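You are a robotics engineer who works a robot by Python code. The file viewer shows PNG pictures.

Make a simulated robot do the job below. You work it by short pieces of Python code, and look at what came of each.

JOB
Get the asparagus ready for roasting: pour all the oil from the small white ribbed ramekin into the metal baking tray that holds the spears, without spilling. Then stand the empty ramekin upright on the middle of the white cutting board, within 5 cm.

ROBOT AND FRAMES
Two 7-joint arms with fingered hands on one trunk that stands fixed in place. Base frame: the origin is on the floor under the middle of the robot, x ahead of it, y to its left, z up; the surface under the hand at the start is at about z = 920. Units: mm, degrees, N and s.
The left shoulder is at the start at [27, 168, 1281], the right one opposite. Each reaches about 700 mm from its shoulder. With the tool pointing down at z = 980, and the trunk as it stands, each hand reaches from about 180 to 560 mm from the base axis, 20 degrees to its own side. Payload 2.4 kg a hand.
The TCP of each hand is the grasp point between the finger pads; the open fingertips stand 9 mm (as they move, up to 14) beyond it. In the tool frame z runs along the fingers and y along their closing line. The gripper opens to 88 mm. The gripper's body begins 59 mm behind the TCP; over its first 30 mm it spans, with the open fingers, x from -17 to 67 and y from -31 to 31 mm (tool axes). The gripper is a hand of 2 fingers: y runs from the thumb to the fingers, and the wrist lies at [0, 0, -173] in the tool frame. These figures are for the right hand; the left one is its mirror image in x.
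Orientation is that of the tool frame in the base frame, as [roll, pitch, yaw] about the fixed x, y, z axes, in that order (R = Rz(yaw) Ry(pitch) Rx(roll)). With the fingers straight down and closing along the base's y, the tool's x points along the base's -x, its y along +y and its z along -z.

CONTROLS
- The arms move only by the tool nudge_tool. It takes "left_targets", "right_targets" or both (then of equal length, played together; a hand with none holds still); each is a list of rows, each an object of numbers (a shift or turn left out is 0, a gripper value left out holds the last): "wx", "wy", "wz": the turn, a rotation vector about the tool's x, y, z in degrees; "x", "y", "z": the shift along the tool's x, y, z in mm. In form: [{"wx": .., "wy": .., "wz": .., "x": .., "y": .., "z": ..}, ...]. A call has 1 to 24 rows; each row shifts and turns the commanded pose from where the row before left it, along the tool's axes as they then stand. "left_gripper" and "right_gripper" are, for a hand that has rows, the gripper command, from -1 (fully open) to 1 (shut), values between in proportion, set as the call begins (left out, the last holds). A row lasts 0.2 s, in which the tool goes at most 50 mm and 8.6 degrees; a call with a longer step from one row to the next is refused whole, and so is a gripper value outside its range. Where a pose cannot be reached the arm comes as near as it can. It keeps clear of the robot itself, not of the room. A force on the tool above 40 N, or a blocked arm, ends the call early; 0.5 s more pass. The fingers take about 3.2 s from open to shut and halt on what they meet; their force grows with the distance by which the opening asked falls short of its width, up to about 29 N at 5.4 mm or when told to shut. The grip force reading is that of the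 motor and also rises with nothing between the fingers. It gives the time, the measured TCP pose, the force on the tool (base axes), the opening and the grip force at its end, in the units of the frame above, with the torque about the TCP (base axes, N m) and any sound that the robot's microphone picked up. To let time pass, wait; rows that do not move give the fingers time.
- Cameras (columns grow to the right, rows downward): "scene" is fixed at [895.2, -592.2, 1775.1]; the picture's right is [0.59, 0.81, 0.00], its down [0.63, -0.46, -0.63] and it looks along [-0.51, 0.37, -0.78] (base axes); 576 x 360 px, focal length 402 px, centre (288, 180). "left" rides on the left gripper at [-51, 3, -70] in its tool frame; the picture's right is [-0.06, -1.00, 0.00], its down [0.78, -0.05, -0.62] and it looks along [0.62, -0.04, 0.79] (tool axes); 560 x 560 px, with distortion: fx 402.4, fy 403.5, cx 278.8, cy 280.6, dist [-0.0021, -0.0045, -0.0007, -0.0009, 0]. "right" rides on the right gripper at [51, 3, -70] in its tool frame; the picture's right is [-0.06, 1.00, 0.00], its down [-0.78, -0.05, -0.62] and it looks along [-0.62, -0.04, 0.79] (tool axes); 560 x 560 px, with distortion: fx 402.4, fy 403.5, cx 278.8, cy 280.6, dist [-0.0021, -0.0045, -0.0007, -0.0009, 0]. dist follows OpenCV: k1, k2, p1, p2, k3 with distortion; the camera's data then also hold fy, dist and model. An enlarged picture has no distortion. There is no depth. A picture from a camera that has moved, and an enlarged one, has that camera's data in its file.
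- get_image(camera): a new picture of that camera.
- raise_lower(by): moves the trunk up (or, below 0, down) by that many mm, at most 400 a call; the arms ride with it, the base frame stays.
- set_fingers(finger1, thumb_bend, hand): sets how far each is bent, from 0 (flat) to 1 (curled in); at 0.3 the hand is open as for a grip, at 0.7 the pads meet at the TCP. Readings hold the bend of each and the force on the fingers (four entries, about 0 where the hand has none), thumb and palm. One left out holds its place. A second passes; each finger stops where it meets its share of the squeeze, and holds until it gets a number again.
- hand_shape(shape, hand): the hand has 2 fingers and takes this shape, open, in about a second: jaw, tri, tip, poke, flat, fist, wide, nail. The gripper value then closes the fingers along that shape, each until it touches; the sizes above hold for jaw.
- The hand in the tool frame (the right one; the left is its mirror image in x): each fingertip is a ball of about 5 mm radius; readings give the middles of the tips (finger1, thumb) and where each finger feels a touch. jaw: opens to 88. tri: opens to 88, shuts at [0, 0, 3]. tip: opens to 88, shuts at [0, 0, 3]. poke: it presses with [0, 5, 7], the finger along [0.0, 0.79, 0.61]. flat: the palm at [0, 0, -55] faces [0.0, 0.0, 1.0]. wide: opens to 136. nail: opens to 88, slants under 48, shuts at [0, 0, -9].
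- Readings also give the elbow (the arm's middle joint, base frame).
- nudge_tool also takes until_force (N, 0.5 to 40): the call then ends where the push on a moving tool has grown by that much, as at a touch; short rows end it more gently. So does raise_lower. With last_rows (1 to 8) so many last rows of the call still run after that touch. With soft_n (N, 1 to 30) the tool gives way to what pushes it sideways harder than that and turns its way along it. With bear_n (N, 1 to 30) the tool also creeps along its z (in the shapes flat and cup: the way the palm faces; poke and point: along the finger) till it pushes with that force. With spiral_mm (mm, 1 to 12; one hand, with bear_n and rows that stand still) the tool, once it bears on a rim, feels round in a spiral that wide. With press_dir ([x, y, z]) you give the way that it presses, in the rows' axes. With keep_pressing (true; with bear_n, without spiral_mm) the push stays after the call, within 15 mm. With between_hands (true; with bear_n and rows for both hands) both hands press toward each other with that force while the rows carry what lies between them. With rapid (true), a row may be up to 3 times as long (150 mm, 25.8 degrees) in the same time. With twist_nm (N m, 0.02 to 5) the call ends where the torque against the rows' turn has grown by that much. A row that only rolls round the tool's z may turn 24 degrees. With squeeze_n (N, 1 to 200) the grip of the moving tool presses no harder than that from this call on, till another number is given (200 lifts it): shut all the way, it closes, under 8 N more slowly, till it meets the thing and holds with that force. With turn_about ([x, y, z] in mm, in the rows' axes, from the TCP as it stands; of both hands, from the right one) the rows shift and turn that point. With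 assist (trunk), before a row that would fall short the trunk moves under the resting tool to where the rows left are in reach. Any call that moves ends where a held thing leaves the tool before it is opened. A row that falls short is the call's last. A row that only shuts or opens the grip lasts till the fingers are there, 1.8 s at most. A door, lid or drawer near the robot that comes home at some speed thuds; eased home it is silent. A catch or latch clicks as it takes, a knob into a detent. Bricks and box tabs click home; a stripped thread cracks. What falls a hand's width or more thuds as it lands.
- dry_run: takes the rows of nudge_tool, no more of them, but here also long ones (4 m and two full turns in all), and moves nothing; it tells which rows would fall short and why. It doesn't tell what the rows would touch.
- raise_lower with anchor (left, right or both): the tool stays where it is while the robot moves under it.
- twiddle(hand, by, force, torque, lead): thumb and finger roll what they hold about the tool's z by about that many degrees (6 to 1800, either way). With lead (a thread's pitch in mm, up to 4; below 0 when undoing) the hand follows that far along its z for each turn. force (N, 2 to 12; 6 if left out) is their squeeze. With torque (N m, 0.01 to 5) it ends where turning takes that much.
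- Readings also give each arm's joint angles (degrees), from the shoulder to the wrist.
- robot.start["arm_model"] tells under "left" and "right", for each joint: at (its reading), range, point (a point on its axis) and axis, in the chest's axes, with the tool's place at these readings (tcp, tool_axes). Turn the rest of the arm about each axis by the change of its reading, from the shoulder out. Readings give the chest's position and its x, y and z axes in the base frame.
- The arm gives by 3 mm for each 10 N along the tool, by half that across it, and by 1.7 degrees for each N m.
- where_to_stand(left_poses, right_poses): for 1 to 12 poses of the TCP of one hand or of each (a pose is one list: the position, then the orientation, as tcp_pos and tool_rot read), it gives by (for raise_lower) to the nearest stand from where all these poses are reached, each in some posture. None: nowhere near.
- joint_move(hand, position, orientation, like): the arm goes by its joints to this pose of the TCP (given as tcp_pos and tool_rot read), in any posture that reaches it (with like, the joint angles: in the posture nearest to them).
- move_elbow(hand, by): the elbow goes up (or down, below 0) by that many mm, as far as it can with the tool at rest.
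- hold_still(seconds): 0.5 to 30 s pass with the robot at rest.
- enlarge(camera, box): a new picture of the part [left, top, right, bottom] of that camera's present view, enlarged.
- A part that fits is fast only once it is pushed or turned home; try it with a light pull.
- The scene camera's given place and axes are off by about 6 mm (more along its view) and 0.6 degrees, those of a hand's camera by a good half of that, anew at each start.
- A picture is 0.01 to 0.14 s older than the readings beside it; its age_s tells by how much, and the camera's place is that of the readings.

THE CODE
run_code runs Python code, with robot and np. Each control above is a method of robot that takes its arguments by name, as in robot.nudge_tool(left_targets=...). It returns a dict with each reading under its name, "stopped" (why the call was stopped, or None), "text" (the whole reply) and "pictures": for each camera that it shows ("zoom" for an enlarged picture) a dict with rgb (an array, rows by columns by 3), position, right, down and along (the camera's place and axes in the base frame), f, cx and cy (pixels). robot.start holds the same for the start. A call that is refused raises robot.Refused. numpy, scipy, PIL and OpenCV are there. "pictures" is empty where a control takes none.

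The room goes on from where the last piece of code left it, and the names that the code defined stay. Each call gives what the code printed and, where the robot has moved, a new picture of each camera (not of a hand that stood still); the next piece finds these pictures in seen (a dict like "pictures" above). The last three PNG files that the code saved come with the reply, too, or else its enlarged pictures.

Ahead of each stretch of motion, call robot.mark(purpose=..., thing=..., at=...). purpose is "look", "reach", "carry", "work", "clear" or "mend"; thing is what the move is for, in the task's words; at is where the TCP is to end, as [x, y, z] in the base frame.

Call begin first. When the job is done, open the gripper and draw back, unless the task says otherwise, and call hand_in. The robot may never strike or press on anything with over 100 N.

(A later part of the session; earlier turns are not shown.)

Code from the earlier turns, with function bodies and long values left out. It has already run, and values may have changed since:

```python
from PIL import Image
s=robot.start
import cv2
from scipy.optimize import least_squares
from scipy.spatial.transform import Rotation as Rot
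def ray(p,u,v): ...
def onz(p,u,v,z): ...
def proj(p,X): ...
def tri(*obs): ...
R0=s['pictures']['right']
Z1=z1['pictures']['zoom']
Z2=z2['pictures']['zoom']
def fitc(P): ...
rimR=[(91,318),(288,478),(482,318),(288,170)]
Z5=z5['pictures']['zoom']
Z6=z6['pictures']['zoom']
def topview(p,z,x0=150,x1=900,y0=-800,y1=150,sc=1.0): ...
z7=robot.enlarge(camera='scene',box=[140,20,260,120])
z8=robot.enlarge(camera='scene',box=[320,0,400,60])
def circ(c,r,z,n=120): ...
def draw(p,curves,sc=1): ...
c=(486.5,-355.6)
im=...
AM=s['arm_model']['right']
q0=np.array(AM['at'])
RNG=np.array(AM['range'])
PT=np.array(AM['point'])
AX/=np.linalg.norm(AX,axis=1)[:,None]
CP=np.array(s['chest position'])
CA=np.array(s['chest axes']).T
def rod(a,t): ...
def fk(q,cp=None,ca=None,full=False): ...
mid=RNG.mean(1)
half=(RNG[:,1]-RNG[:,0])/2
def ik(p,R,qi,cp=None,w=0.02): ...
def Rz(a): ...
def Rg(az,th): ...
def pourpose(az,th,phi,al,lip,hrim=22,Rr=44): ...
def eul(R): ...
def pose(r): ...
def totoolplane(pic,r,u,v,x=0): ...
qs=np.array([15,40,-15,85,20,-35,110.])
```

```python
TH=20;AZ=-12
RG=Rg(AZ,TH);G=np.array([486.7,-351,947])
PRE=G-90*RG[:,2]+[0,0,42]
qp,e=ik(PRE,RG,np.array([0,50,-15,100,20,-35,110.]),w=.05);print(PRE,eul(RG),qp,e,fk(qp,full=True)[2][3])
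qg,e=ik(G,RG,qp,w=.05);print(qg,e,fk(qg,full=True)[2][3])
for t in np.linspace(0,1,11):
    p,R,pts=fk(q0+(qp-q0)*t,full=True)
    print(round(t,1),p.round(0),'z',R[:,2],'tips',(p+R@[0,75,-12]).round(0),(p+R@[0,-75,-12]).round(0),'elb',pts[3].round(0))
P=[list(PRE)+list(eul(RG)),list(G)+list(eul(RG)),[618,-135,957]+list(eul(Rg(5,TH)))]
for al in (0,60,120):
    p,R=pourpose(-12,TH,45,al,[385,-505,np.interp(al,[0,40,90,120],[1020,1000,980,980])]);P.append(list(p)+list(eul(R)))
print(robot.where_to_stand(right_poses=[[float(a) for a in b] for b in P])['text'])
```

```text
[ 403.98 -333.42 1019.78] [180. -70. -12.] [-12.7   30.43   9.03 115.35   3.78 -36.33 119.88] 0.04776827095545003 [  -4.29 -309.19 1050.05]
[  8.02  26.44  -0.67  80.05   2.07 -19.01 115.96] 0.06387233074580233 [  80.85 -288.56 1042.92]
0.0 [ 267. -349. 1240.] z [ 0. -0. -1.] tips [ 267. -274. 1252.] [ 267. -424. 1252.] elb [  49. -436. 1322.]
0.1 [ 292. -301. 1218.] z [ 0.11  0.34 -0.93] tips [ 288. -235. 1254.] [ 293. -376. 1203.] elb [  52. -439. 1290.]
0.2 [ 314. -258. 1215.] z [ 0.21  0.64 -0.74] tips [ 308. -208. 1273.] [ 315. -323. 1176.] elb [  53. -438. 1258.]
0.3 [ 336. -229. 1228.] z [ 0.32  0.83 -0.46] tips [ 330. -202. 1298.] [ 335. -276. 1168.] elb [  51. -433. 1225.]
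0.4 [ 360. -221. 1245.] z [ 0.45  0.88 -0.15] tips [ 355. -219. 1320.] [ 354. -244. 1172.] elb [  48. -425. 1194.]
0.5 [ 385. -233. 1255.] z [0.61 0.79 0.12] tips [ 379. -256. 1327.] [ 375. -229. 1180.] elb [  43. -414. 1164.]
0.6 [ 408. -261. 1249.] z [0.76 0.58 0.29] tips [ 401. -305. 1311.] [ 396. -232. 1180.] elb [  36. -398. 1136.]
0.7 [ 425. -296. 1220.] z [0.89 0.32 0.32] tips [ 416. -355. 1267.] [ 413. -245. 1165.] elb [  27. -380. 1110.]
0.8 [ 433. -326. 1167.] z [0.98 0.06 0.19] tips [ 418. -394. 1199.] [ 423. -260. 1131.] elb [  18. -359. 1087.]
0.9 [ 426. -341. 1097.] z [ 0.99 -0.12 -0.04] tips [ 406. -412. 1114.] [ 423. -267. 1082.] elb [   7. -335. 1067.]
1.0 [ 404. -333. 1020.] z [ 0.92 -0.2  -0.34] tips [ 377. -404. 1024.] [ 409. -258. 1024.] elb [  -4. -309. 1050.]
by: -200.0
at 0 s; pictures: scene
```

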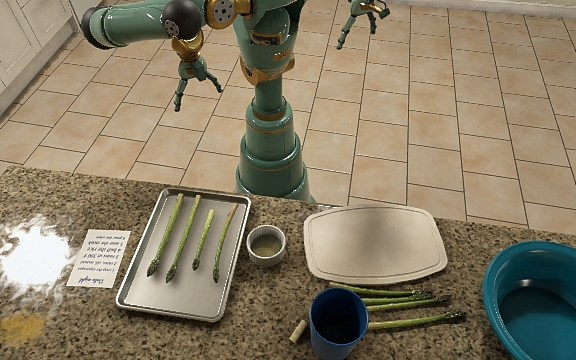

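```python
def wts(*PR): return robot.where_to_stand(right_poses=[[float(a) for a in list(p)+list(eul(R))] for p,R in PR])['text']
for b in P: print(np.round(b),robot.where_to_stand(right_poses=[[float(a) for a in b]])['text'])
for th in (20,25,30):
    print(th,'place',[(az,wts(([618,-135,957],Rg(az,th)))) for az in (-5,5,15,25,35)])
    print(th,'grasp',[(az,wts((G,Rg(az,th)))) for az in (-30,-20,-10,0,10)])
```

```text
[ 404. -333. 1020.  180.  -70.  -12.] by: 0.0
[ 487. -351.  947.  180.  -70.  -12.] by: -100.0
[ 618. -135.  957.  180.  -70.    5.] by: -200.0
[ 348. -529.  998.  180.  -70.  -12.] by: -100.0
[ 351. -527. 1019.  141.  -15.   18.] by: 0.0
[ 387. -503. 1029.  123.   43.   14.] by: -200.0
20 place [(-5, 'by: -200.0'), (5, 'by: -200.0'), (15, 'by: -200.0'), (25, 'by: -300.0'), (35, 'by: -300.0')]
20 grasp [(-30, 'by: -100.0'), (-20, 'by: -100.0'), (-10, 'by: -100.0'), (0, 'by: -100.0'), (10, 'by: -100.0')]
25 place [(-5, 'by: -200.0'), (5, 'by: -200.0'), (15, 'by: -200.0'), (25, 'by: -300.0'), (35, 'by: -300.0')]
25 grasp [(-30, 'by: -100.0'), (-20, 'by: -100.0'), (-10, 'by: -100.0'), (0, 'by: -100.0'), (10, 'by: -100.0')]
30 place [(-5, 'by: -300.0'), (5, 'by: -300.0'), (15, 'by: -300.0'), (25, 'by: -300.0'), (35, 'by: -300.0')]
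30 grasp [(-30, 'by: -100.0'), (-20, 'by: -100.0'), (-10, 'by: -100.0'), (0, 'by: -100.0'), (10, 'by: -100.0')]
at 0 s; pictures: scene
```

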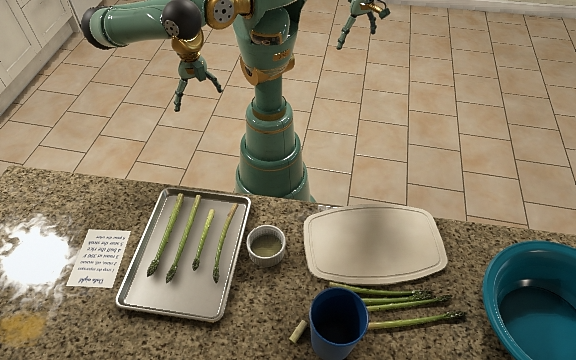

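```python
def row(p0,R0_,p1,R1):
    d=R0_.T@(np.array(p1)-p0);w=Rot.from_matrix(R0_.T@R1).as_rotvec(degrees=True)
    return dict(x=float(d[0]),y=float(d[1]),z=float(d[2]),wx=float(w[0]),wy=float(w[1]),wz=float(w[2]))
def rows(start,seq):
    out=[];p,R=start
    for p1,R1 in seq:
        out.append(row(np.array(p,float),R,p1,R1));p,R=p1,R1
    return out
st=pose(s)
for name,pr in [('pre',(PRE,RG)),('grasp',(G,RG)),('place',([618,-135,957],Rg(5,20))),('pour',pourpose(-12,TH,45,120,[385,-505,980]))]:
    print(name,robot.dry_run(right_targets=rows(st,[pr]))['text'])
```

```text
pre right hand would fall short: row 1 (row 1: joint 2, 5 at its end (1 is at the shoulder); short by 65.0 mm and 43.0 degrees; another posture of the arm reaches the last pose; with assist the robot looks for a place from which the rows are in reach)
right fingertips at the last pose, as now bent (base frame): [[395.0, -381.0, 1019.0], [415.0, -285.0, 1020.0]]
grasp right hand would fall short: row 1 (row 1: joint 1, 2, 5 at its end (1 is at the shoulder); short by 90.0 mm and 42.0 degrees; another posture of the arm reaches the last pose; with assist the robot looks for a place from which the rows are in reach)
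right fingertips at the last pose, as now bent (base frame): [[478.0, -399.0, 946.0], [497.0, -303.0, 947.0]]
place right hand would fall short: row 1 (row 1: joint 1, 2 at its end (1 is at the shoulder); short by 154.0 mm and 54.0 degrees; another posture of the arm reaches the last pose; with assist the robot looks for a place from which the rows are in reach)
right fingertips at the last pose, as now bent (base frame): [[624.0, -182.0, 957.0], [614.0, -85.0, 957.0]]
pour right hand would fall short: row 1 (row 1: joint 5, 7 at its end (1 is at the shoulder); short by 116.0 mm and 61.0 degrees; another posture of the arm reaches the last pose; with assist the robot looks for a place from which the rows are in reach)
right fingertips at the last pose, as now bent (base frame): [[418.0, -526.0, 1058.0], [352.0, -486.0, 999.0]]
at 0 s; pictures: scene
```

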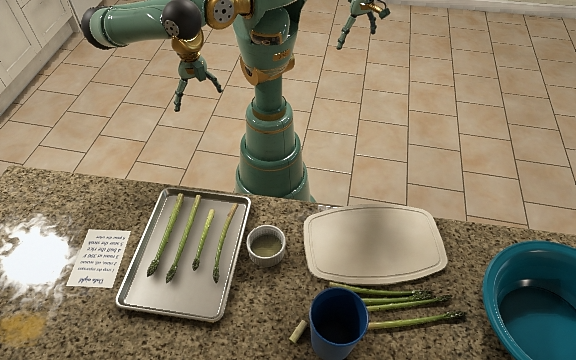

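```python
TH=25;AZ=-18
RG=Rg(AZ,TH);G=np.array([486.7,-351,946])
PRE=G-85*RG[:,2]+[0,0,32]
qp,e=ik(PRE,RG,np.array([-5,42,-5,110,15,-40,115.]),w=.05);print(PRE,eul(RG),qp,e,fk(qp,full=True)[2][3])
fl=lambda v:[float(a) for a in v]
robot.mark(purpose='reach',thing='small white ribbed ramekin',at=fl(G))
r=robot.hand_shape(shape='wide',hand='right');print(r['right_width'],r['right_fingertips'],r['right_bend'])
r=robot.joint_move(hand='right',position=fl(PRE),orientation=fl(eul(RG)),like=fl(qp))
print(r['text'])
```

```text
[ 413.43 -327.19 1013.92] [180. -65. -18.] [ -7.    28.21   5.11 115.09  -2.17 -47.91 124.27] 0.037913198363568955 [  18.06 -298.48 1042.02]
132.6 [[0.3, 72.0, -12.2], [-0.1, -70.4, -10.8]] [0.0, 0.19]
t: 4.7
left_tcp_pos: [357.7, -2.7, 1293.4]
left_tool_rot: [179.9, -0.2, -180.0]
left_force: [0.9, -0.6, 0.2]
left_torque: [-0.02, -0.01, 0.0]
left_width: 87.8
left_grip_force: 0.0
left_shape: jaw
left_bend: [0.3, 0.3]
left_finger forces: [0.0, 0.1, 0.0, 0.0, 0.0, 0.0]
left_fingertips: [[-0.5, 49.1, 3.5], [-0.3, -50.6, 3.0]]
left_joint angles: [105.6, 14.7, -68.2, 87.6, -76.2, 115.3, -11.3]
left_elbow: [284.4, 214.0, 1354.0]
right_tcp_pos: [413.8, -326.8, 1013.7]
right_tool_rot: [-180.0, -64.9, -18.0]
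right_force: [0.8, -0.4, 0.7]
right_torque: [-0.01, 0.0, -0.03]
right_width: 135.6
right_grip_force: 0.1
right_shape: wide
right_bend: [0.0, 0.0]
right_finger forces: [0.0, 0.0, 0.0, 0.0, 0.0, 0.0]
right_fingertips: [[-0.5, 72.4, -13.6], [0.3, -73.9, -14.0]]
right_joint angles: [-7.8, 30.1, 4.3, 116.1, -2.8, -48.5, 126.9]
right_elbow: [17.6, -304.0, 1044.3]
trunk travel left (down, up): [-510.0, 340.0]
chest position: [11.2, -1.0, 1282.8]
chest axes: [[0.9995, 0.0, -0.0302], [0.0, 1.0, 0.0009], [0.0302, -0.0009, 0.9995]]
at 5 s; pictures: scene, right
```

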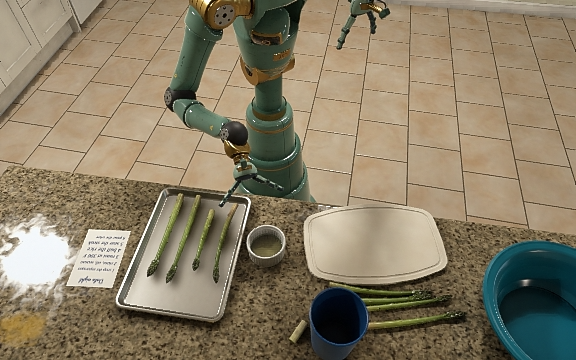

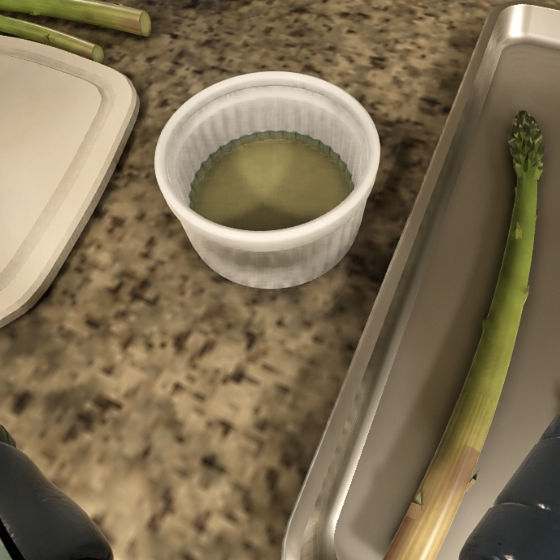

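```python
R1=seen['right'];r1=r
Z9=robot.enlarge(camera='right',box=[140,50,395,305])['pictures']['zoom']
rim1=[(155,161),(270,71),(380,152),(270,250)]
for z in (965,968,971,974,977):
    print(z,fitc(np.array([onz(R1,*q,z) for q in rim1])),fitc(np.array([onz(Z2,*q,z) for q in rimR])))
print('spear tip',tri((R1,524,110),(Z6,277,442)))
print('spear butt',tri((R1,98,53),(R0,316,358)),tri((R1,145,22),(R0,321,395)))
for z in (918,921,924,927): print('base',z,onz(R1,272,289,z))
for z in (940,945,950):
    a=[onz(R1,*q,z) for q in [(285,540),(485,25)]];b=[onz(Z6,*q,z) for q in [(533,250),(272,513)]]
    def dist(a,c):
        d=a[1]-a[0];d/=np.linalg.norm(d);v=np.array(c)-a[0][:2];return d[0]*v[1]-d[1]*v[0]
    print(z,a,b,dist(a,[486.7,-350]),dist(b,[486.7,-350]))
st=pose(r)
seq=[(G,RG),(G+[0,0,50],RG)]+[pourpose(-10,TH,45,al,[385,-505,np.interp(al,[0,40,90,120],[1020,1000,980,980])]) for al in (0,20,40,60,80,100,120,125,90,60,30,0)]+[([618,-135,1010],Rg(0,TH)),([618,-135,957],Rg(0,TH))]
print(robot.dry_run(right_targets=rows(st,seq))['text'])
```

```text
965 (array([ 494.34, -348.7 ]), np.float64(47.95), np.float64(1.11)) (array([ 491.6 , -349.56]), np.float64(45.63), np.float64(0.03))
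968 (array([ 491.44, -347.98]), np.float64(46.81), np.float64(1.08)) (array([ 489.22, -349.54]), np.float64(45.23), np.float64(0.02))
971 (array([ 488.54, -347.25]), np.float64(45.66), np.float64(1.05)) (array([ 486.85, -349.53]), np.float64(44.83), np.float64(0.02))
974 (array([ 485.63, -346.53]), np.float64(44.51), np.float64(1.03)) (array([ 484.48, -349.51]), np.float64(44.43), np.float64(0.02))
977 (array([ 482.73, -345.81]), np.float64(43.36), np.float64(1.0)) (array([ 482.11, -349.5 ]), np.float64(44.03), np.float64(0.02))
spear tip (array([ 495.28, -489.97,  934.66]), [1.3, 1.3])
spear butt (array([ 623.24, -304.59,  951.94]), [18.9, 18.9]) (array([ 927.8 , -309.06,  793.4 ]), [9.0, 9.0])
base 918 [ 454.62 -333.91  918.  ]
base 921 [ 453.2  -333.64  921.  ]
base 924 [ 451.78 -333.38  924.  ]
base 927 [ 450.36 -333.11  927.  ]
940 [array([ 359.67, -307.01,  940.  ]), array([ 560.74, -505.48,  940.  ])] [array([ 361.46, -308.78,  940.  ]), array([ 557.52, -507.15,  940.  ])] 58.642459164090624 60.09681915965734
945 [array([ 360.11, -307.39,  945.  ]), array([ 554.49, -499.27,  945.  ])] [array([ 359.54, -309.31,  945.  ]), array([ 552.94, -504.99,  945.  ])] 58.60309232941384 61.83711676004005
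950 [array([ 360.56, -307.77,  950.  ]), array([ 548.25, -493.05,  950.  ])] [array([ 357.61, -309.84,  950.  ]), array([ 548.36, -502.83,  950.  ])] 58.56372549473711 63.57741436042271
every row is in reach
right fingertips at the last pose, as now bent (base frame): [[605.0, -208.0, 963.0], [605.0, -62.0, 963.0]]
at 5 s; pictures: scene, 057_zoom.png
```

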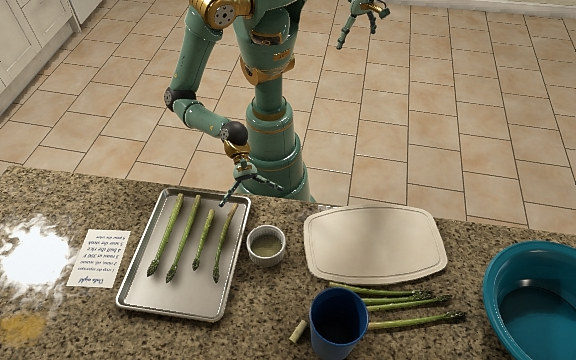

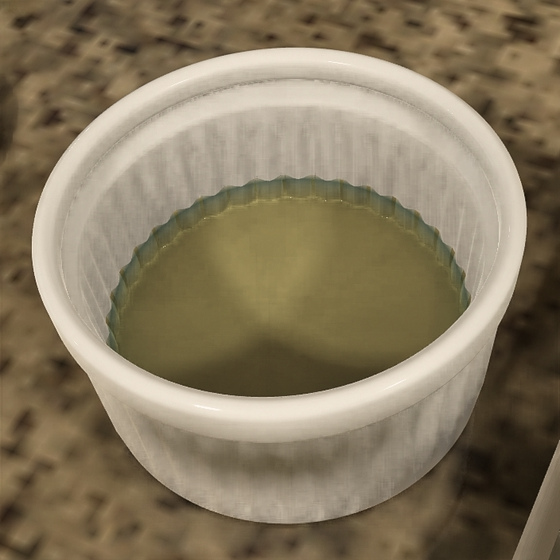

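```python
from scipy.spatial.transform import Slerp
def ease(t): return 0.5-0.5*np.cos(np.pi*t)
def slerp(Ra,Rb,t): return Ra@Rot.from_rotvec(t*Rot.from_matrix(Ra.T@Rb).as_rotvec()).as_matrix()
def bez(P,t):
    P=[np.array(p,float) for p in P]
    while len(P)>1: P=[(1-t)*a+t*b for a,b in zip(P,P[1:])]
    return P[0]
def show(r):
    print('stopped',r['stopped'],'t',r['t'])
    for l in r['text'].split('\n'):
        if not l.startswith(('left','chest','trunk','t:')): print(l)
AZ=-10;RG=Rg(AZ,TH);C=np.array([485.5,-348.2]);G=np.array([C[0]+1,C[1]-0.2,949])
p0,Ra=pose(r)
seq=[(bez([p0,G-45*Rg(AZ,33)[:,2],G],ease(t)),slerp(Ra,RG,min(1,1.4*ease(t)))) for t in np.linspace(0,1,12)[1:]]
robot.mark(purpose='reach',thing='small white ribbed ramekin',at=fl(G))
r=robot.nudge_tool(right_targets=rows((p0,Ra),seq),right_gripper=-0.55);show(r)
```

```text
stopped None t 7.1
right_tcp_pos: [485.5, -347.9, 949.5]
right_tool_rot: [-179.8, -64.9, -10.2]
right_force: [-0.2, 0.3, -0.3]
right_torque: [0.02, -0.01, 0.01]
right_width: 103.4
right_grip_force: 0.1
right_shape: wide
right_bend: [0.18, 0.13]
right_finger forces: [0.0, 0.0, 0.0, 0.0, 0.0, 0.1]
right_fingertips: [[0.8, 58.4, 0.0], [-0.1, -57.4, -1.6]]
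right_joint angles: [8.2, 33.4, -6.8, 83.7, 7.5, -25.4, 119.3]
right_elbow: [78.9, -312.2, 1056.0]
right joints allow a turn about the tool's z of: [220.0, -360.0]
at 7 s; pictures: scene, right
```

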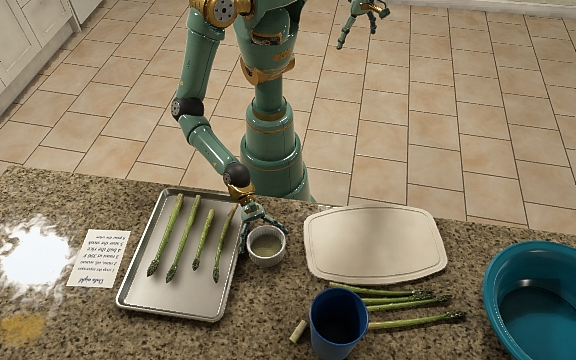

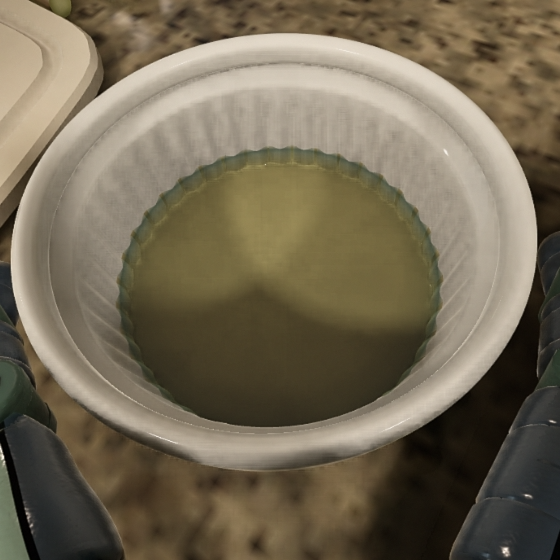

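```python
R2=seen['right'];r2=r
rim2=[(12,275),(290,33),(537,235),(100,104),(470,98),(60,385),(500,355)]
for z in (969,972,975): print(z,fitc(np.array([onz(R2,*q,z) for q in rim2])))
r=robot.nudge_tool(right_targets=[{}],right_gripper=1);show(r)
za=robot.enlarge(camera='scene',box=[216,185,306,275])
```

```text
969 (array([ 490.63, -349.17]), np.float64(44.6), np.float64(0.54))
972 (array([ 488.2 , -348.95]), np.float64(42.24), np.float64(0.51))
975 (array([ 485.77, -348.73]), np.float64(39.88), np.float64(0.48))
stopped None t 8.5
right_tcp_pos: [485.4, -347.8, 949.7]
right_tool_rot: [-180.0, -64.9, -9.9]
right_force: [-0.3, 1.7, 0.4]
right_mean force: [-0.19, 0.31, -0.11]
right_torque: [-0.02, 0.0, 0.01]
right_width: 80.9
right_grip_force: 28.5
right_shape: wide
right_bend: [0.34, 0.33]
right_finger forces: [27.4, 0.0, 0.1, 0.0, 28.5, 0.0]
right_fingertips: [[0.1, 44.5, 3.7], [0.2, -46.8, 3.8]]
right_touch: [[0.2, 43.5, 3.9], [0.3, -44.2, 4.4]]
right_joint angles: [8.2, 33.4, -6.7, 83.8, 7.4, -25.5, 119.3]
right_elbow: [78.9, -312.2, 1056.0]
right joints allow a turn about the tool's z of: [220.0, -360.0]
at 9 s; pictures: scene, right, 063_zoom.png
```

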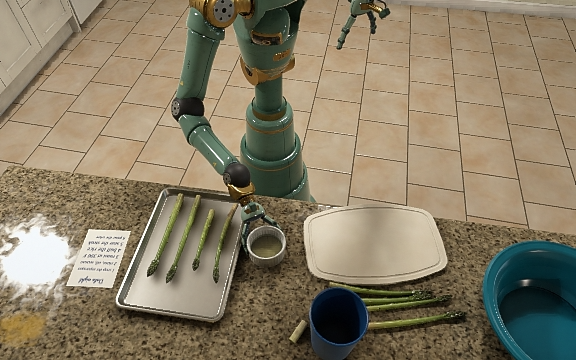

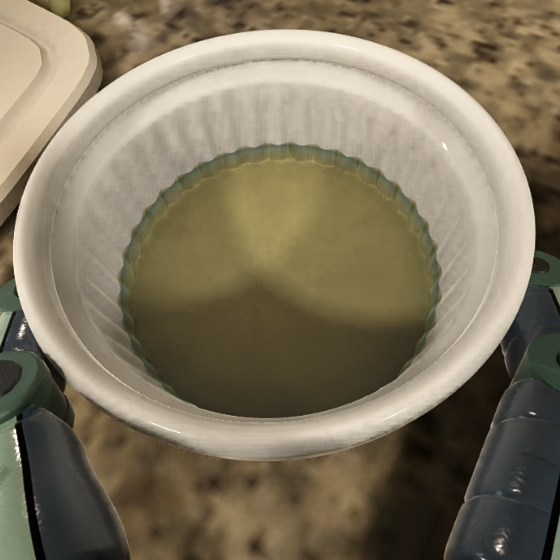

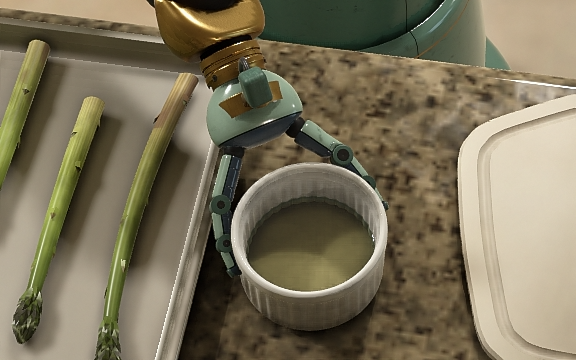

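```python
R3=seen['right'];r3=r
cur=(G,RG)
L=G+[0,0,50]
seq=[(G+(L-G)*ease(t),RG) for t in np.linspace(0,1,8)[1:]]
robot.mark(purpose='carry',thing='ramekin of oil',at=fl(L))
r=robot.nudge_tool(right_targets=rows(cur,seq));cur=seq[-1];show(r)
za=robot.enlarge(camera='scene',box=[216,175,306,265])
```

```text
stopped None t 10.4
right_tcp_pos: [488.2, -349.7, 999.1]
right_tool_rot: [-179.9, -64.9, -10.0]
right_force: [-0.7, -0.3, -1.8]
right_torque: [0.0, -0.01, 0.0]
right_width: 80.2
right_grip_force: 30.0
right_shape: wide
right_bend: [0.34, 0.33]
right_finger forces: [27.6, 0.1, 0.0, 0.0, 27.8, 0.0]
right_fingertips: [[-0.1, 44.6, 3.4], [0.2, -46.8, 3.8]]
right_touch: [[-0.2, 43.1, 3.7], [0.4, -42.7, 4.1]]
right_joint angles: [8.1, 38.6, -6.2, 93.5, 11.1, -34.6, 121.1]
right_elbow: [77.0, -335.8, 1072.5]
right joints allow a turn about the tool's z of: [220.0, -360.0]
at 10 s; pictures: scene, right, 066_zoom.png
```

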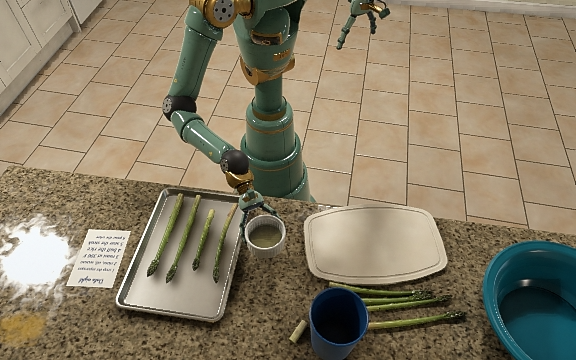

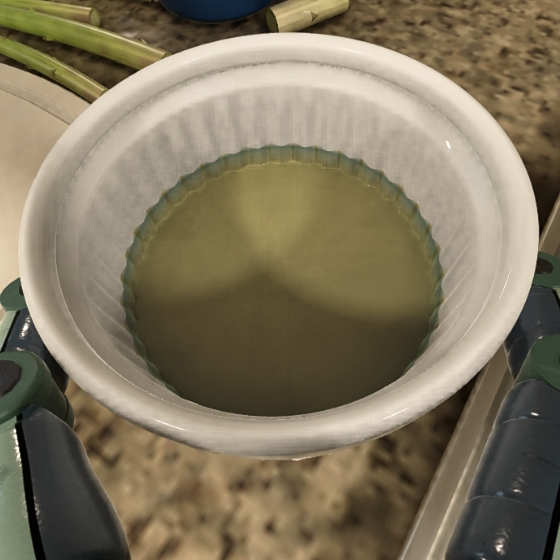

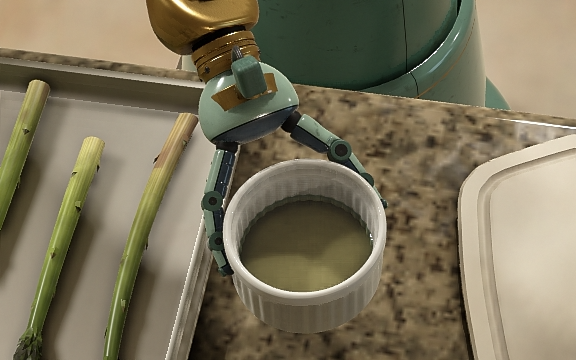

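```python
PHI=45;H=Rz(AZ)@[1,0,0];PD=Rz(AZ+PHI)@[1,0,0];PA=np.cross([0,0,1],PD)
LIPOFF=5*H+43*PD+np.array([0,0,22.])
LIP=np.array([384,-515.])
def lipz(al): return 976+45*max(0,np.cos(np.radians(al)))**1.3
def pp(al):
    T=rod(PA,np.radians(al));return np.r_[LIP,lipz(al)]-T@LIPOFF,T@RG
for al in (0,20,35,60,90,105,120):
    p,R=pp(al);print(al,p,'low',lipz(al)-51*max(0,np.cos(np.radians(al))),'thumb',p+R@[0,-47,3],'cam',p+R@[60,0,-65])
lip0=cur[0]+LIPOFF;seq=[]
for t in np.linspace(0,1,15)[1:]:
    al=20*ease(max(0,(t-0.55)/0.45));T=rod(PA,np.radians(al))
    xy=lip0[:2]+(LIP-lip0[:2])*ease(t)
    seq.append((np.r_[xy,lipz(al)]-T@LIPOFF,T@RG))
d=robot.dry_run(right_targets=rows(cur,seq+[pp(a) for a in (35,50,65,80,95,110,122)]))['text'];print(d)
if d.startswith('every'):
    robot.mark(purpose='carry',thing='ramekin of oil to the baking tray',at=fl(seq[-1][0]))
    r=robot.nudge_tool(right_targets=rows(cur,seq));cur=seq[-1];show(r)
    za=robot.enlarge(camera='scene',box=[100,165,270,335])
```

```text
0 [ 343.85 -538.8   999.  ] low 970.0 thumb [ 354.69 -492.98  997.73] cam [ 310.81 -532.97 1080.85]
20 [ 339.99 -541.5  1012.75] low 969.5800701471377 thumb [ 348.73 -497.15  999.53] cam [ 331.05 -518.8  1097.77]
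35 [ 340.41 -541.21 1019.39] low 968.9437791852608 thumb [ 345.44 -499.46  998.19] cam [ 349.34 -505.99 1100.05]
60 [ 347.31 -536.38 1023.58] low 968.7756789180153 thumb [ 342.85 -501.28  992.5 ] cam [ 382.04 -483.09 1085.05]
90 [ 363.95 -524.72 1022.54] low 976.0 thumb [ 344.95 -499.8   987.38] cam [ 417.39 -458.34 1046.26]
105 [ 374.43 -517.38 1026.64] low 976.0 thumb [ 348.01 -497.66  993.01] cam [ 430.61 -449.08 1028.38]
120 [ 385.42 -509.69 1027.3 ] low 976.0 thumb [ 352.17 -494.75  997.49] cam [ 439.6  -442.79 1006.92]
every row is in reach
right fingertips at the last pose, as now bent (base frame): [[418.0, -528.0, 1053.0], [353.0, -496.0, 998.0]]
stopped None t 13.4
right_tcp_pos: [339.6, -542.1, 1013.6]
right_tool_rot: [158.7, -48.5, 8.0]
right_force: [-0.3, -0.3, -2.3]
right_torque: [0.01, 0.01, -0.02]
right_width: 80.3
right_grip_force: 28.7
right_shape: wide
right_bend: [0.34, 0.33]
right_finger forces: [26.9, 0.0, 0.1, 0.0, 27.8, 0.0]
right_fingertips: [[-0.1, 44.6, 3.4], [0.2, -46.8, 3.8]]
right_touch: [[0.3, 43.0, 4.4], [0.2, -43.1, 4.4]]
right_joint angles: [-62.1, 76.7, 36.3, 90.2, 44.0, -13.7, 117.3]
right_elbow: [-2.6, -433.0, 1243.3]
right joints allow a turn about the tool's z of: [250.0, -290.0]
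at 13 s; pictures: scene, right, 070_zoom.png
```

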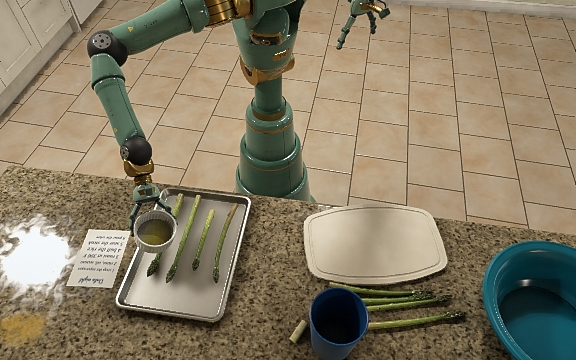

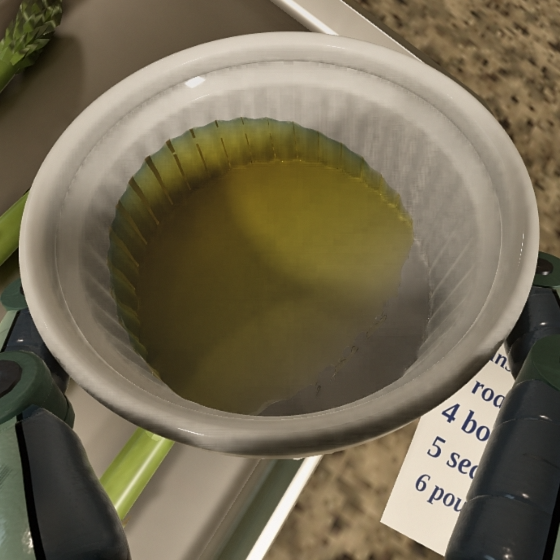

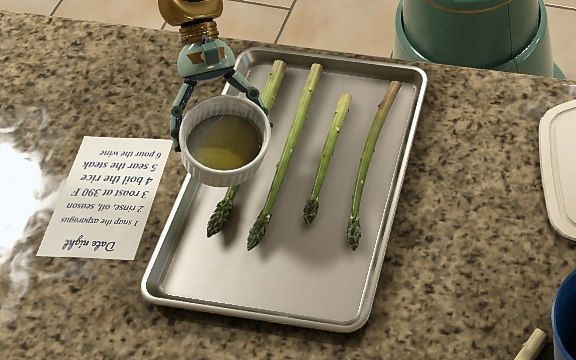

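```python
ZA=za['pictures']['zoom']
line=np.array([[*LIP,z] for z in np.linspace(924,lipz(20),25)])
Image.fromarray(draw(ZA,[(line,(255,0,0)),(circ(LIP,25,924,40),(0,0,255))],sc=2)).save('aim.png')
A1=list(np.interp(np.arange(1,25),[0,1,5,24],[20,23,44,86]))
print(robot.dry_run(right_targets=rows(cur,[pp(a) for a in A1]))['text'])
print(robot.dry_run(right_targets=rows(cur,[pp(a) for a in np.linspace(25,125,21)]))['text'])
```

```text
every row is in reach
right fingertips at the last pose, as now bent (base frame): [[378.0, -556.0, 1052.0], [345.0, -502.0, 987.0]]
every row is in reach
right fingertips at the last pose, as now bent (base frame): [[421.0, -526.0, 1052.0], [354.0, -495.0, 999.0]]
at 14 s; pictures: scene, aim.png
```

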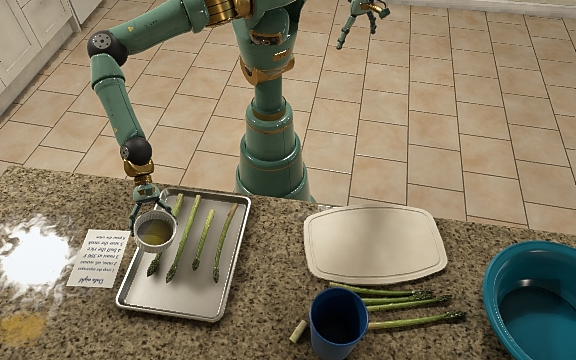

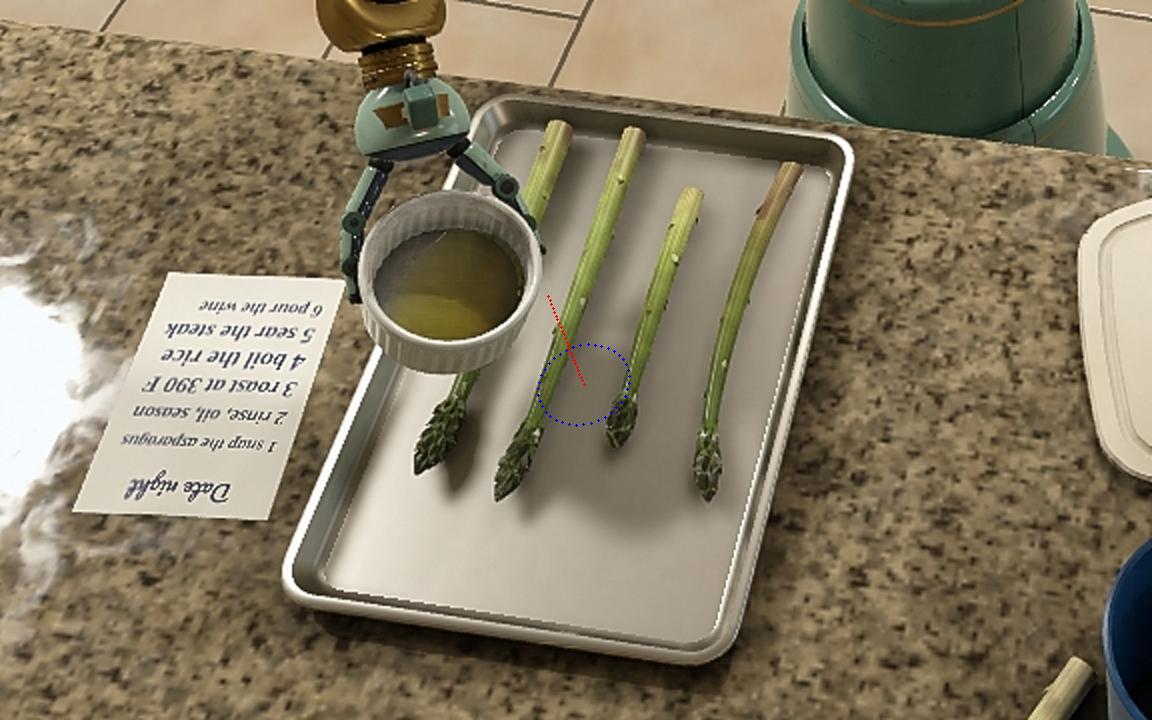

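```python
robot.mark(purpose='work',thing='pour the oil from the ramekin into the baking tray',at=fl(pp(120)[0]))
seq=[pp(a) for a in A1]
r=robot.nudge_tool(right_targets=rows(cur,seq));cur=seq[-1];show(r)
Image.fromarray(r['pictures']['right']['rgb']).save('mid.png') if 'right' in r['pictures'] else None
if r['stopped'] is None:
    seq=[pp(a) for a in (88,91,94,98,102,106,110,114,118,120)]
    r=robot.nudge_tool(right_targets=rows(cur,seq));cur=seq[-1];show(r)
    r=robot.hold_still(seconds=3);show(r)
za=robot.enlarge(camera='scene',box=[100,165,270,335]);Image.fromarray(za['pictures']['zoom']['rgb']).resize((1152,720),Image.BICUBIC).save('pour.png')
```

```text
stopped None t 19.2
right_tcp_pos: [362.6, -527.2, 1022.2]
right_tool_rot: [133.6, 13.6, 17.2]
right_force: [0.3, -0.6, -2.2]
right_torque: [0.04, 0.0, 0.02]
right_width: 79.6
right_grip_force: 29.0
right_shape: wide
right_bend: [0.34, 0.33]
right_finger forces: [24.8, 0.0, 0.0, 0.0, 26.4, 0.0]
right_fingertips: [[-0.7, 44.6, 4.3], [0.2, -46.8, 3.8]]
right_touch: [[0.2, 42.6, 4.1], [-0.4, -43.2, 3.0]]
right_joint angles: [-63.4, 121.2, 16.6, 85.9, 56.7, -61.6, 112.7]
right_elbow: [169.3, -394.3, 1318.7]
right joints allow a turn about the tool's z of: [60.0, -290.0]
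stopped None t 21.3
right_tcp_pos: [369.7, -522.4, 1024.7]
right_tool_rot: [130.2, 22.7, 16.3]
right_force: [0.3, -0.9, -1.2]
right_torque: [0.02, -0.02, 0.02]
right_width: 78.9
right_grip_force: 29.1
right_shape: wide
right_bend: [0.34, 0.33]
right_finger forces: [24.8, 0.0, 0.0, 0.0, 26.4, 0.0]
right_fingertips: [[-0.7, 44.6, 4.3], [0.2, -46.8, 3.8]]
right_touch: [[0.6, 43.0, 4.0], [0.0, -43.0, 3.3]]
right_joint angles: [-66.1, 140.7, -0.5, 81.3, 73.5, -53.8, 115.0]
right_elbow: [233.0, -338.9, 1333.6]
right hand out of reach, approached as far as the arm can: row 5 (row 5: joint 1 at its end (1 is at the shoulder); short by 3.0 mm and 4.0 degrees)
right joints allow a turn about the tool's z of: [60.0, -280.0]
stopped None t 24.3
right_tcp_pos: [369.6, -522.4, 1024.6]
right_tool_rot: [130.2, 22.7, 16.3]
right_force: [-0.3, -0.1, -2.5]
right_mean force: [0.08, 0.03, -1.95]
right_torque: [0.02, -0.01, 0.01]
right_width: 78.9
right_grip_force: 28.6
right_shape: wide
right_bend: [0.34, 0.33]
right_finger forces: [24.9, 0.0, 0.1, 0.1, 26.5, 0.0]
right_fingertips: [[-0.7, 44.6, 4.3], [0.2, -46.8, 3.8]]
right_touch: [[-0.1, 42.8, 3.7], [0.0, -43.4, 3.3]]
right_joint angles: [-66.1, 140.7, -0.5, 81.3, 73.4, -53.9, 115.0]
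right_elbow: [233.0, -338.9, 1333.6]
at 24 s; pictures: scene, right, pour.png
```

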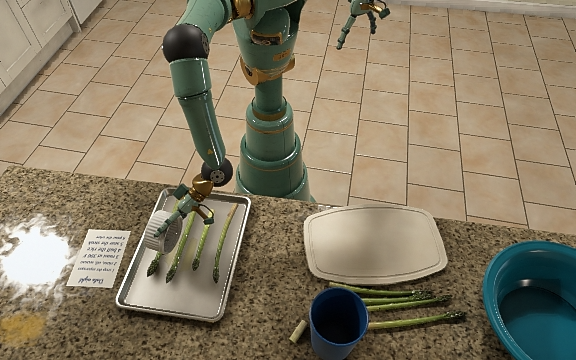

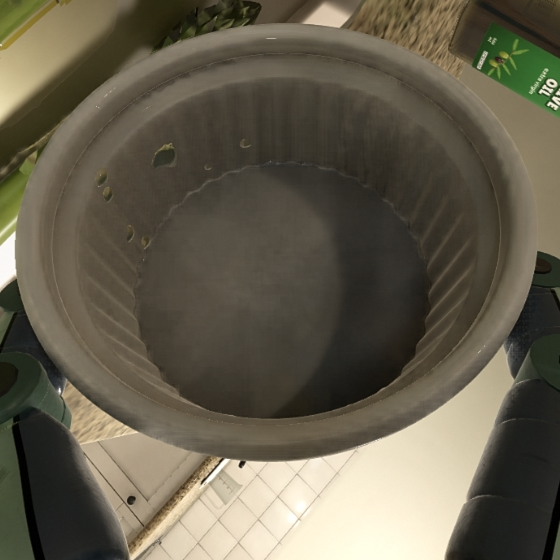

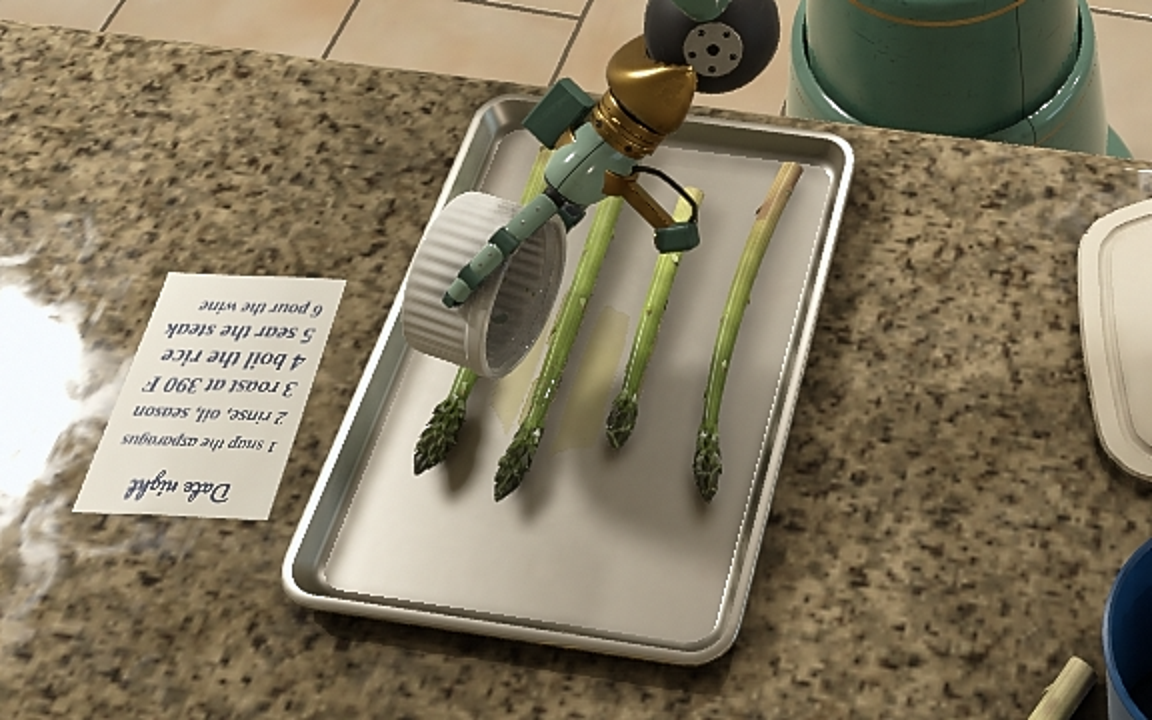

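```python
cur=pose(r);U=RG.T@[0,0,1];RIMC=RG.T@(5*H+[0,0,22])
def tilt(R): return np.degrees(np.arccos((R@U)[2]))
def lipof(p,R):
    u=R@U;d=-(np.array([0,0,1.])-u[2]*u);d/=np.linalg.norm(d);return p+R@RIMC+43*d
print(tilt(cur[1]),lipof(*cur))
for a in (-10,-20,-30,-40):
    R=cur[1]@Rz(a);print(a,tilt(R),lipof(cur[0],R),'cam',cur[0]+R@[60,0,-65])
zb=robot.enlarge(camera='right',box=[0,0,300,300])
```

```text
95.62963670226844 [ 385.8  -515.3   976.14]
-10 101.7521266026899 [ 380.66 -516.75  974.26] cam [ 418.69 -449.31 1033.16]
-20 107.18293577173908 [ 376.31 -518.82  973.05] cam [ 411.61 -444.59 1027.09]
-30 111.74931645709884 [ 373.02 -521.19  972.36] cam [ 403.29 -440.65 1022.11]
-40 115.26237021368688 [ 370.9  -523.47  972.04] cam [ 394.01 -437.6  1018.39]
at 24 s; pictures: 080_zoom.png
```

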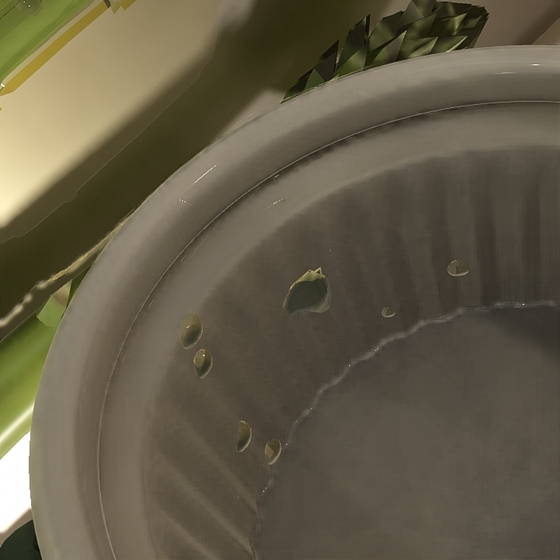

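```python
seq=[(cur[0],cur[1]@Rz(-30*ease(t))) for t in np.linspace(0,1,7)[1:]]
d=robot.dry_run(right_targets=rows(cur,seq))['text'];print(d)
if d.startswith('every'):
    robot.mark(purpose='work',thing='pour the last oil from the ramekin into the baking tray',at=fl(cur[0]))
    r=robot.nudge_tool(right_targets=rows(cur,seq));cur=seq[-1]
    r=robot.hold_still(seconds=2.5);show(r)
    print(tilt(pose(r)[1]),cur[0],eul(cur[1]))
    zb=robot.enlarge(camera='right',box=[0,0,300,300])
```

```text
every row is in reach
right fingertips at the last pose, as now bent (base frame): [[406.0, -541.0, 1041.0], [329.0, -510.0, 1003.0]]
stopped None t 28.5
right_tcp_pos: [368.1, -520.9, 1025.1]
right_tool_rot: [145.2, 42.9, 42.5]
right_force: [-0.2, 0.3, -1.4]
right_mean force: [-0.03, 0.01, -2.08]
right_torque: [0.03, 0.0, 0.03]
right_width: 78.9
right_grip_force: 29.1
right_shape: wide
right_bend: [0.34, 0.33]
right_finger forces: [25.1, 0.0, 0.0, 0.1, 26.1, 0.1]
right_fingertips: [[-0.7, 44.6, 4.3], [0.2, -46.8, 3.8]]
right_touch: [[0.0, 43.0, 4.2], [-0.3, -42.9, 2.9]]
right_joint angles: [-65.5, 138.1, 2.4, 81.6, 71.4, -56.3, 83.8]
right_elbow: [224.9, -346.2, 1330.6]
111.26772336351821 [ 369.6 -522.4 1024.6] [144.98  43.36  42.65]
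at 29 s; pictures: scene, right, 084_zoom.png
```

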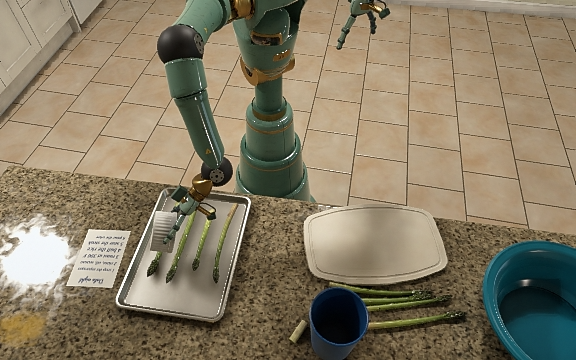

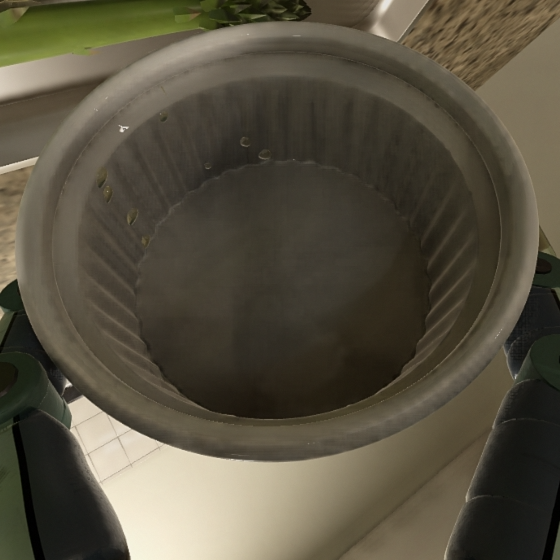

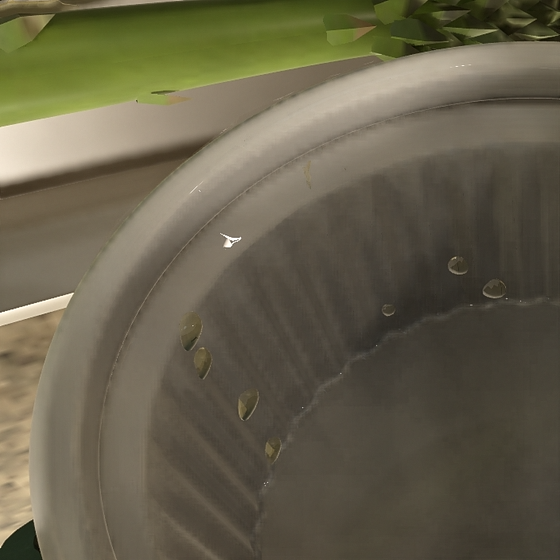

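```python
bo=[(126,72),(137,55),(190,38),(265,29),(340,32),(385,41),(398,52),(415,100),(431,150),(425,168),(370,190),(290,201),(215,198),(150,184),(137,172),(130,125)]
B=np.array([onz(Z5,*q,930) for q in bo]);M=cv2.moments(B[:,:2].astype(np.float32));BC=np.array([M['m10'],M['m01']])/M['m00'];print('board centre',BC)
Bc=np.vstack([np.linspace(a,b,12) for a,b in zip(B,np.roll(B,-1,0))])
Image.fromarray(draw(R0,[(Bc,(255,0,0)),(circ(BC,44,930),(0,0,255))],sc=1.6)).save('board.png')
def jac(q):
    p,R=fk(q);J=np.zeros((6,7))
    for i in range(7):
        d=q.copy();d[i]+=.01;a,b=fk(d);J[:,i]=np.r_[a-p,200*Rot.from_matrix(b@R.T).as_rotvec()]/.01
    return J
def track(q,seq):
    out=[]
    for p,R in seq:
        for _ in range(6):
            a,b=fk(q);e=np.r_[p-a,200*Rot.from_matrix(R@b.T).as_rotvec()];J=jac(q)
            q=np.clip(q+J.T@np.linalg.solve(J@J.T+0.01*np.eye(6),e),RNG[:,0],RNG[:,1])
        out.append((q.round(0),round(np.linalg.norm(e),1),fk(q,full=True)[2][3].round(0)))
    return out
UP=np.array([372,-505,1012.]);RU=Rg(-20,TH)
seqU=[(cur[0]+(UP-cur[0])*ease(t)+[0,0,10*np.sin(np.pi*ease(t))],slerp(cur[1],RU,ease(t)*.5+.5*t)) for t in np.linspace(0,1,21)[1:]]
RP=Rg(0,TH);PL=np.array([BC[0]-5,BC[1]+3,958.])
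seqC=[(bez([UP,[520,-270,1030],PL+[0,0,60],PL+[0,0,18]],ease(t)),slerp(RU,RP,ease(t))) for t in np.linspace(0,1,21)[1:]]
o=track(np.array(r['right_joint angles']),seqU+seqC)
for (p,R),x in list(zip(seqU+seqC,o))[1::2]: print(p.round(0),round(tilt(R)),x)
print(robot.dry_run(right_targets=rows(cur,(seqU+seqC)[1::2]+[(PL,RP)]))['text'])
```

```text
board centre [ 617.53 -135.42]
[ 370. -522. 1025.] 105 (array([-65., 136.,   4.,  81.,  71., -53.,  86.]), np.float64(0.0), array([ 216., -355., 1334.]))
[ 370. -521. 1026.] 96 (array([-60., 132.,   4.,  84.,  69., -50.,  92.]), np.float64(0.0), array([ 199., -369., 1342.]))
[ 370. -519. 1028.] 85 (array([-55., 126.,   4.,  87.,  65., -45., 100.]), np.float64(0.0), array([ 174., -387., 1346.]))
[ 370. -516. 1029.] 71 (array([-49., 118.,   4.,  90.,  58., -41., 109.]), np.float64(0.0), array([ 142., -407., 1341.]))
[ 371. -514. 1028.] 57 (array([-42., 108.,   4.,  93.,  50., -37., 117.]), np.float64(0.0), array([ 105., -425., 1323.]))
[ 371. -511. 1025.] 43 (array([-33.,  95.,   3.,  95.,  41., -35., 123.]), np.float64(0.0), array([  63., -438., 1285.]))
[ 372. -509. 1021.] 29 (array([-34.,  80.,  13.,  95.,  34., -33., 124.]), np.float64(0.0), array([  26., -436., 1233.]))
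[ 372. -507. 1016.] 17 (array([-30.,  70.,  15.,  95.,  28., -28., 128.]), np.float64(0.0), array([   4., -425., 1195.]))
[ 372. -505. 1013.] 7 (array([-27.,  62.,  16.,  94.,  24., -23., 130.]), np.float64(0.0), array([  -8., -411., 1163.]))
[ 372. -505. 1012.] 0 (array([-25.,  56.,  18.,  93.,  22., -20., 131.]), np.float64(0.0), array([ -14., -398., 1141.]))
[ 383. -488. 1013.] 0 (array([-22.,  55.,  16.,  96.,  20., -23., 131.]), np.float64(0.0), array([  -8., -393., 1132.]))
[ 413. -440. 1016.] 0 (array([-12.,  50.,   9., 100.,  14., -31., 131.]), np.float64(0.0), array([  14., -378., 1108.]))
[ 456. -372. 1019.] 0 (array([  2.,  42.,  -2., 101.,   7., -40., 130.]), np.float64(0.0), array([  55., -350., 1080.]))
[ 504. -298. 1020.] 0 (array([ 15.,  32., -12.,  97.,  -1., -46., 128.]), np.float64(0.0), array([ 106., -308., 1061.]))
[ 548. -231. 1016.] 0 (array([ 25.,  22., -19.,  87.,  -7., -46., 127.]), np.float64(0.0), array([ 151., -262., 1058.]))
[ 581. -180. 1009.] 0 (array([ 32.,  14., -23.,  75., -11., -42., 128.]), np.float64(0.0), array([ 183., -226., 1066.]))
[ 601. -150.  998.] 0 (array([ 37.,  10., -25.,  65., -12., -36., 128.]), np.float64(0.0), array([ 202., -204., 1076.]))
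[ 610. -136.  987.] 0 (array([ 39.,   8., -26.,  58., -13., -31., 128.]), np.float64(0.0), array([ 211., -194., 1083.]))
[ 612. -133.  979.] 0 (array([ 40.,   8., -26.,  54., -12., -28., 128.]), np.float64(0.0), array([ 214., -192., 1086.]))
[ 613. -132.  976.] 0 (array([ 40.,   8., -27.,  54., -12., -27., 128.]), np.float64(0.0), array([ 215., -192., 1086.]))
every row is in reach
right fingertips at the last pose, as now bent (base frame): [[616.0, -178.0, 959.0], [616.0, -87.0, 959.0]]
at 30 s; pictures: scene, board.png
```

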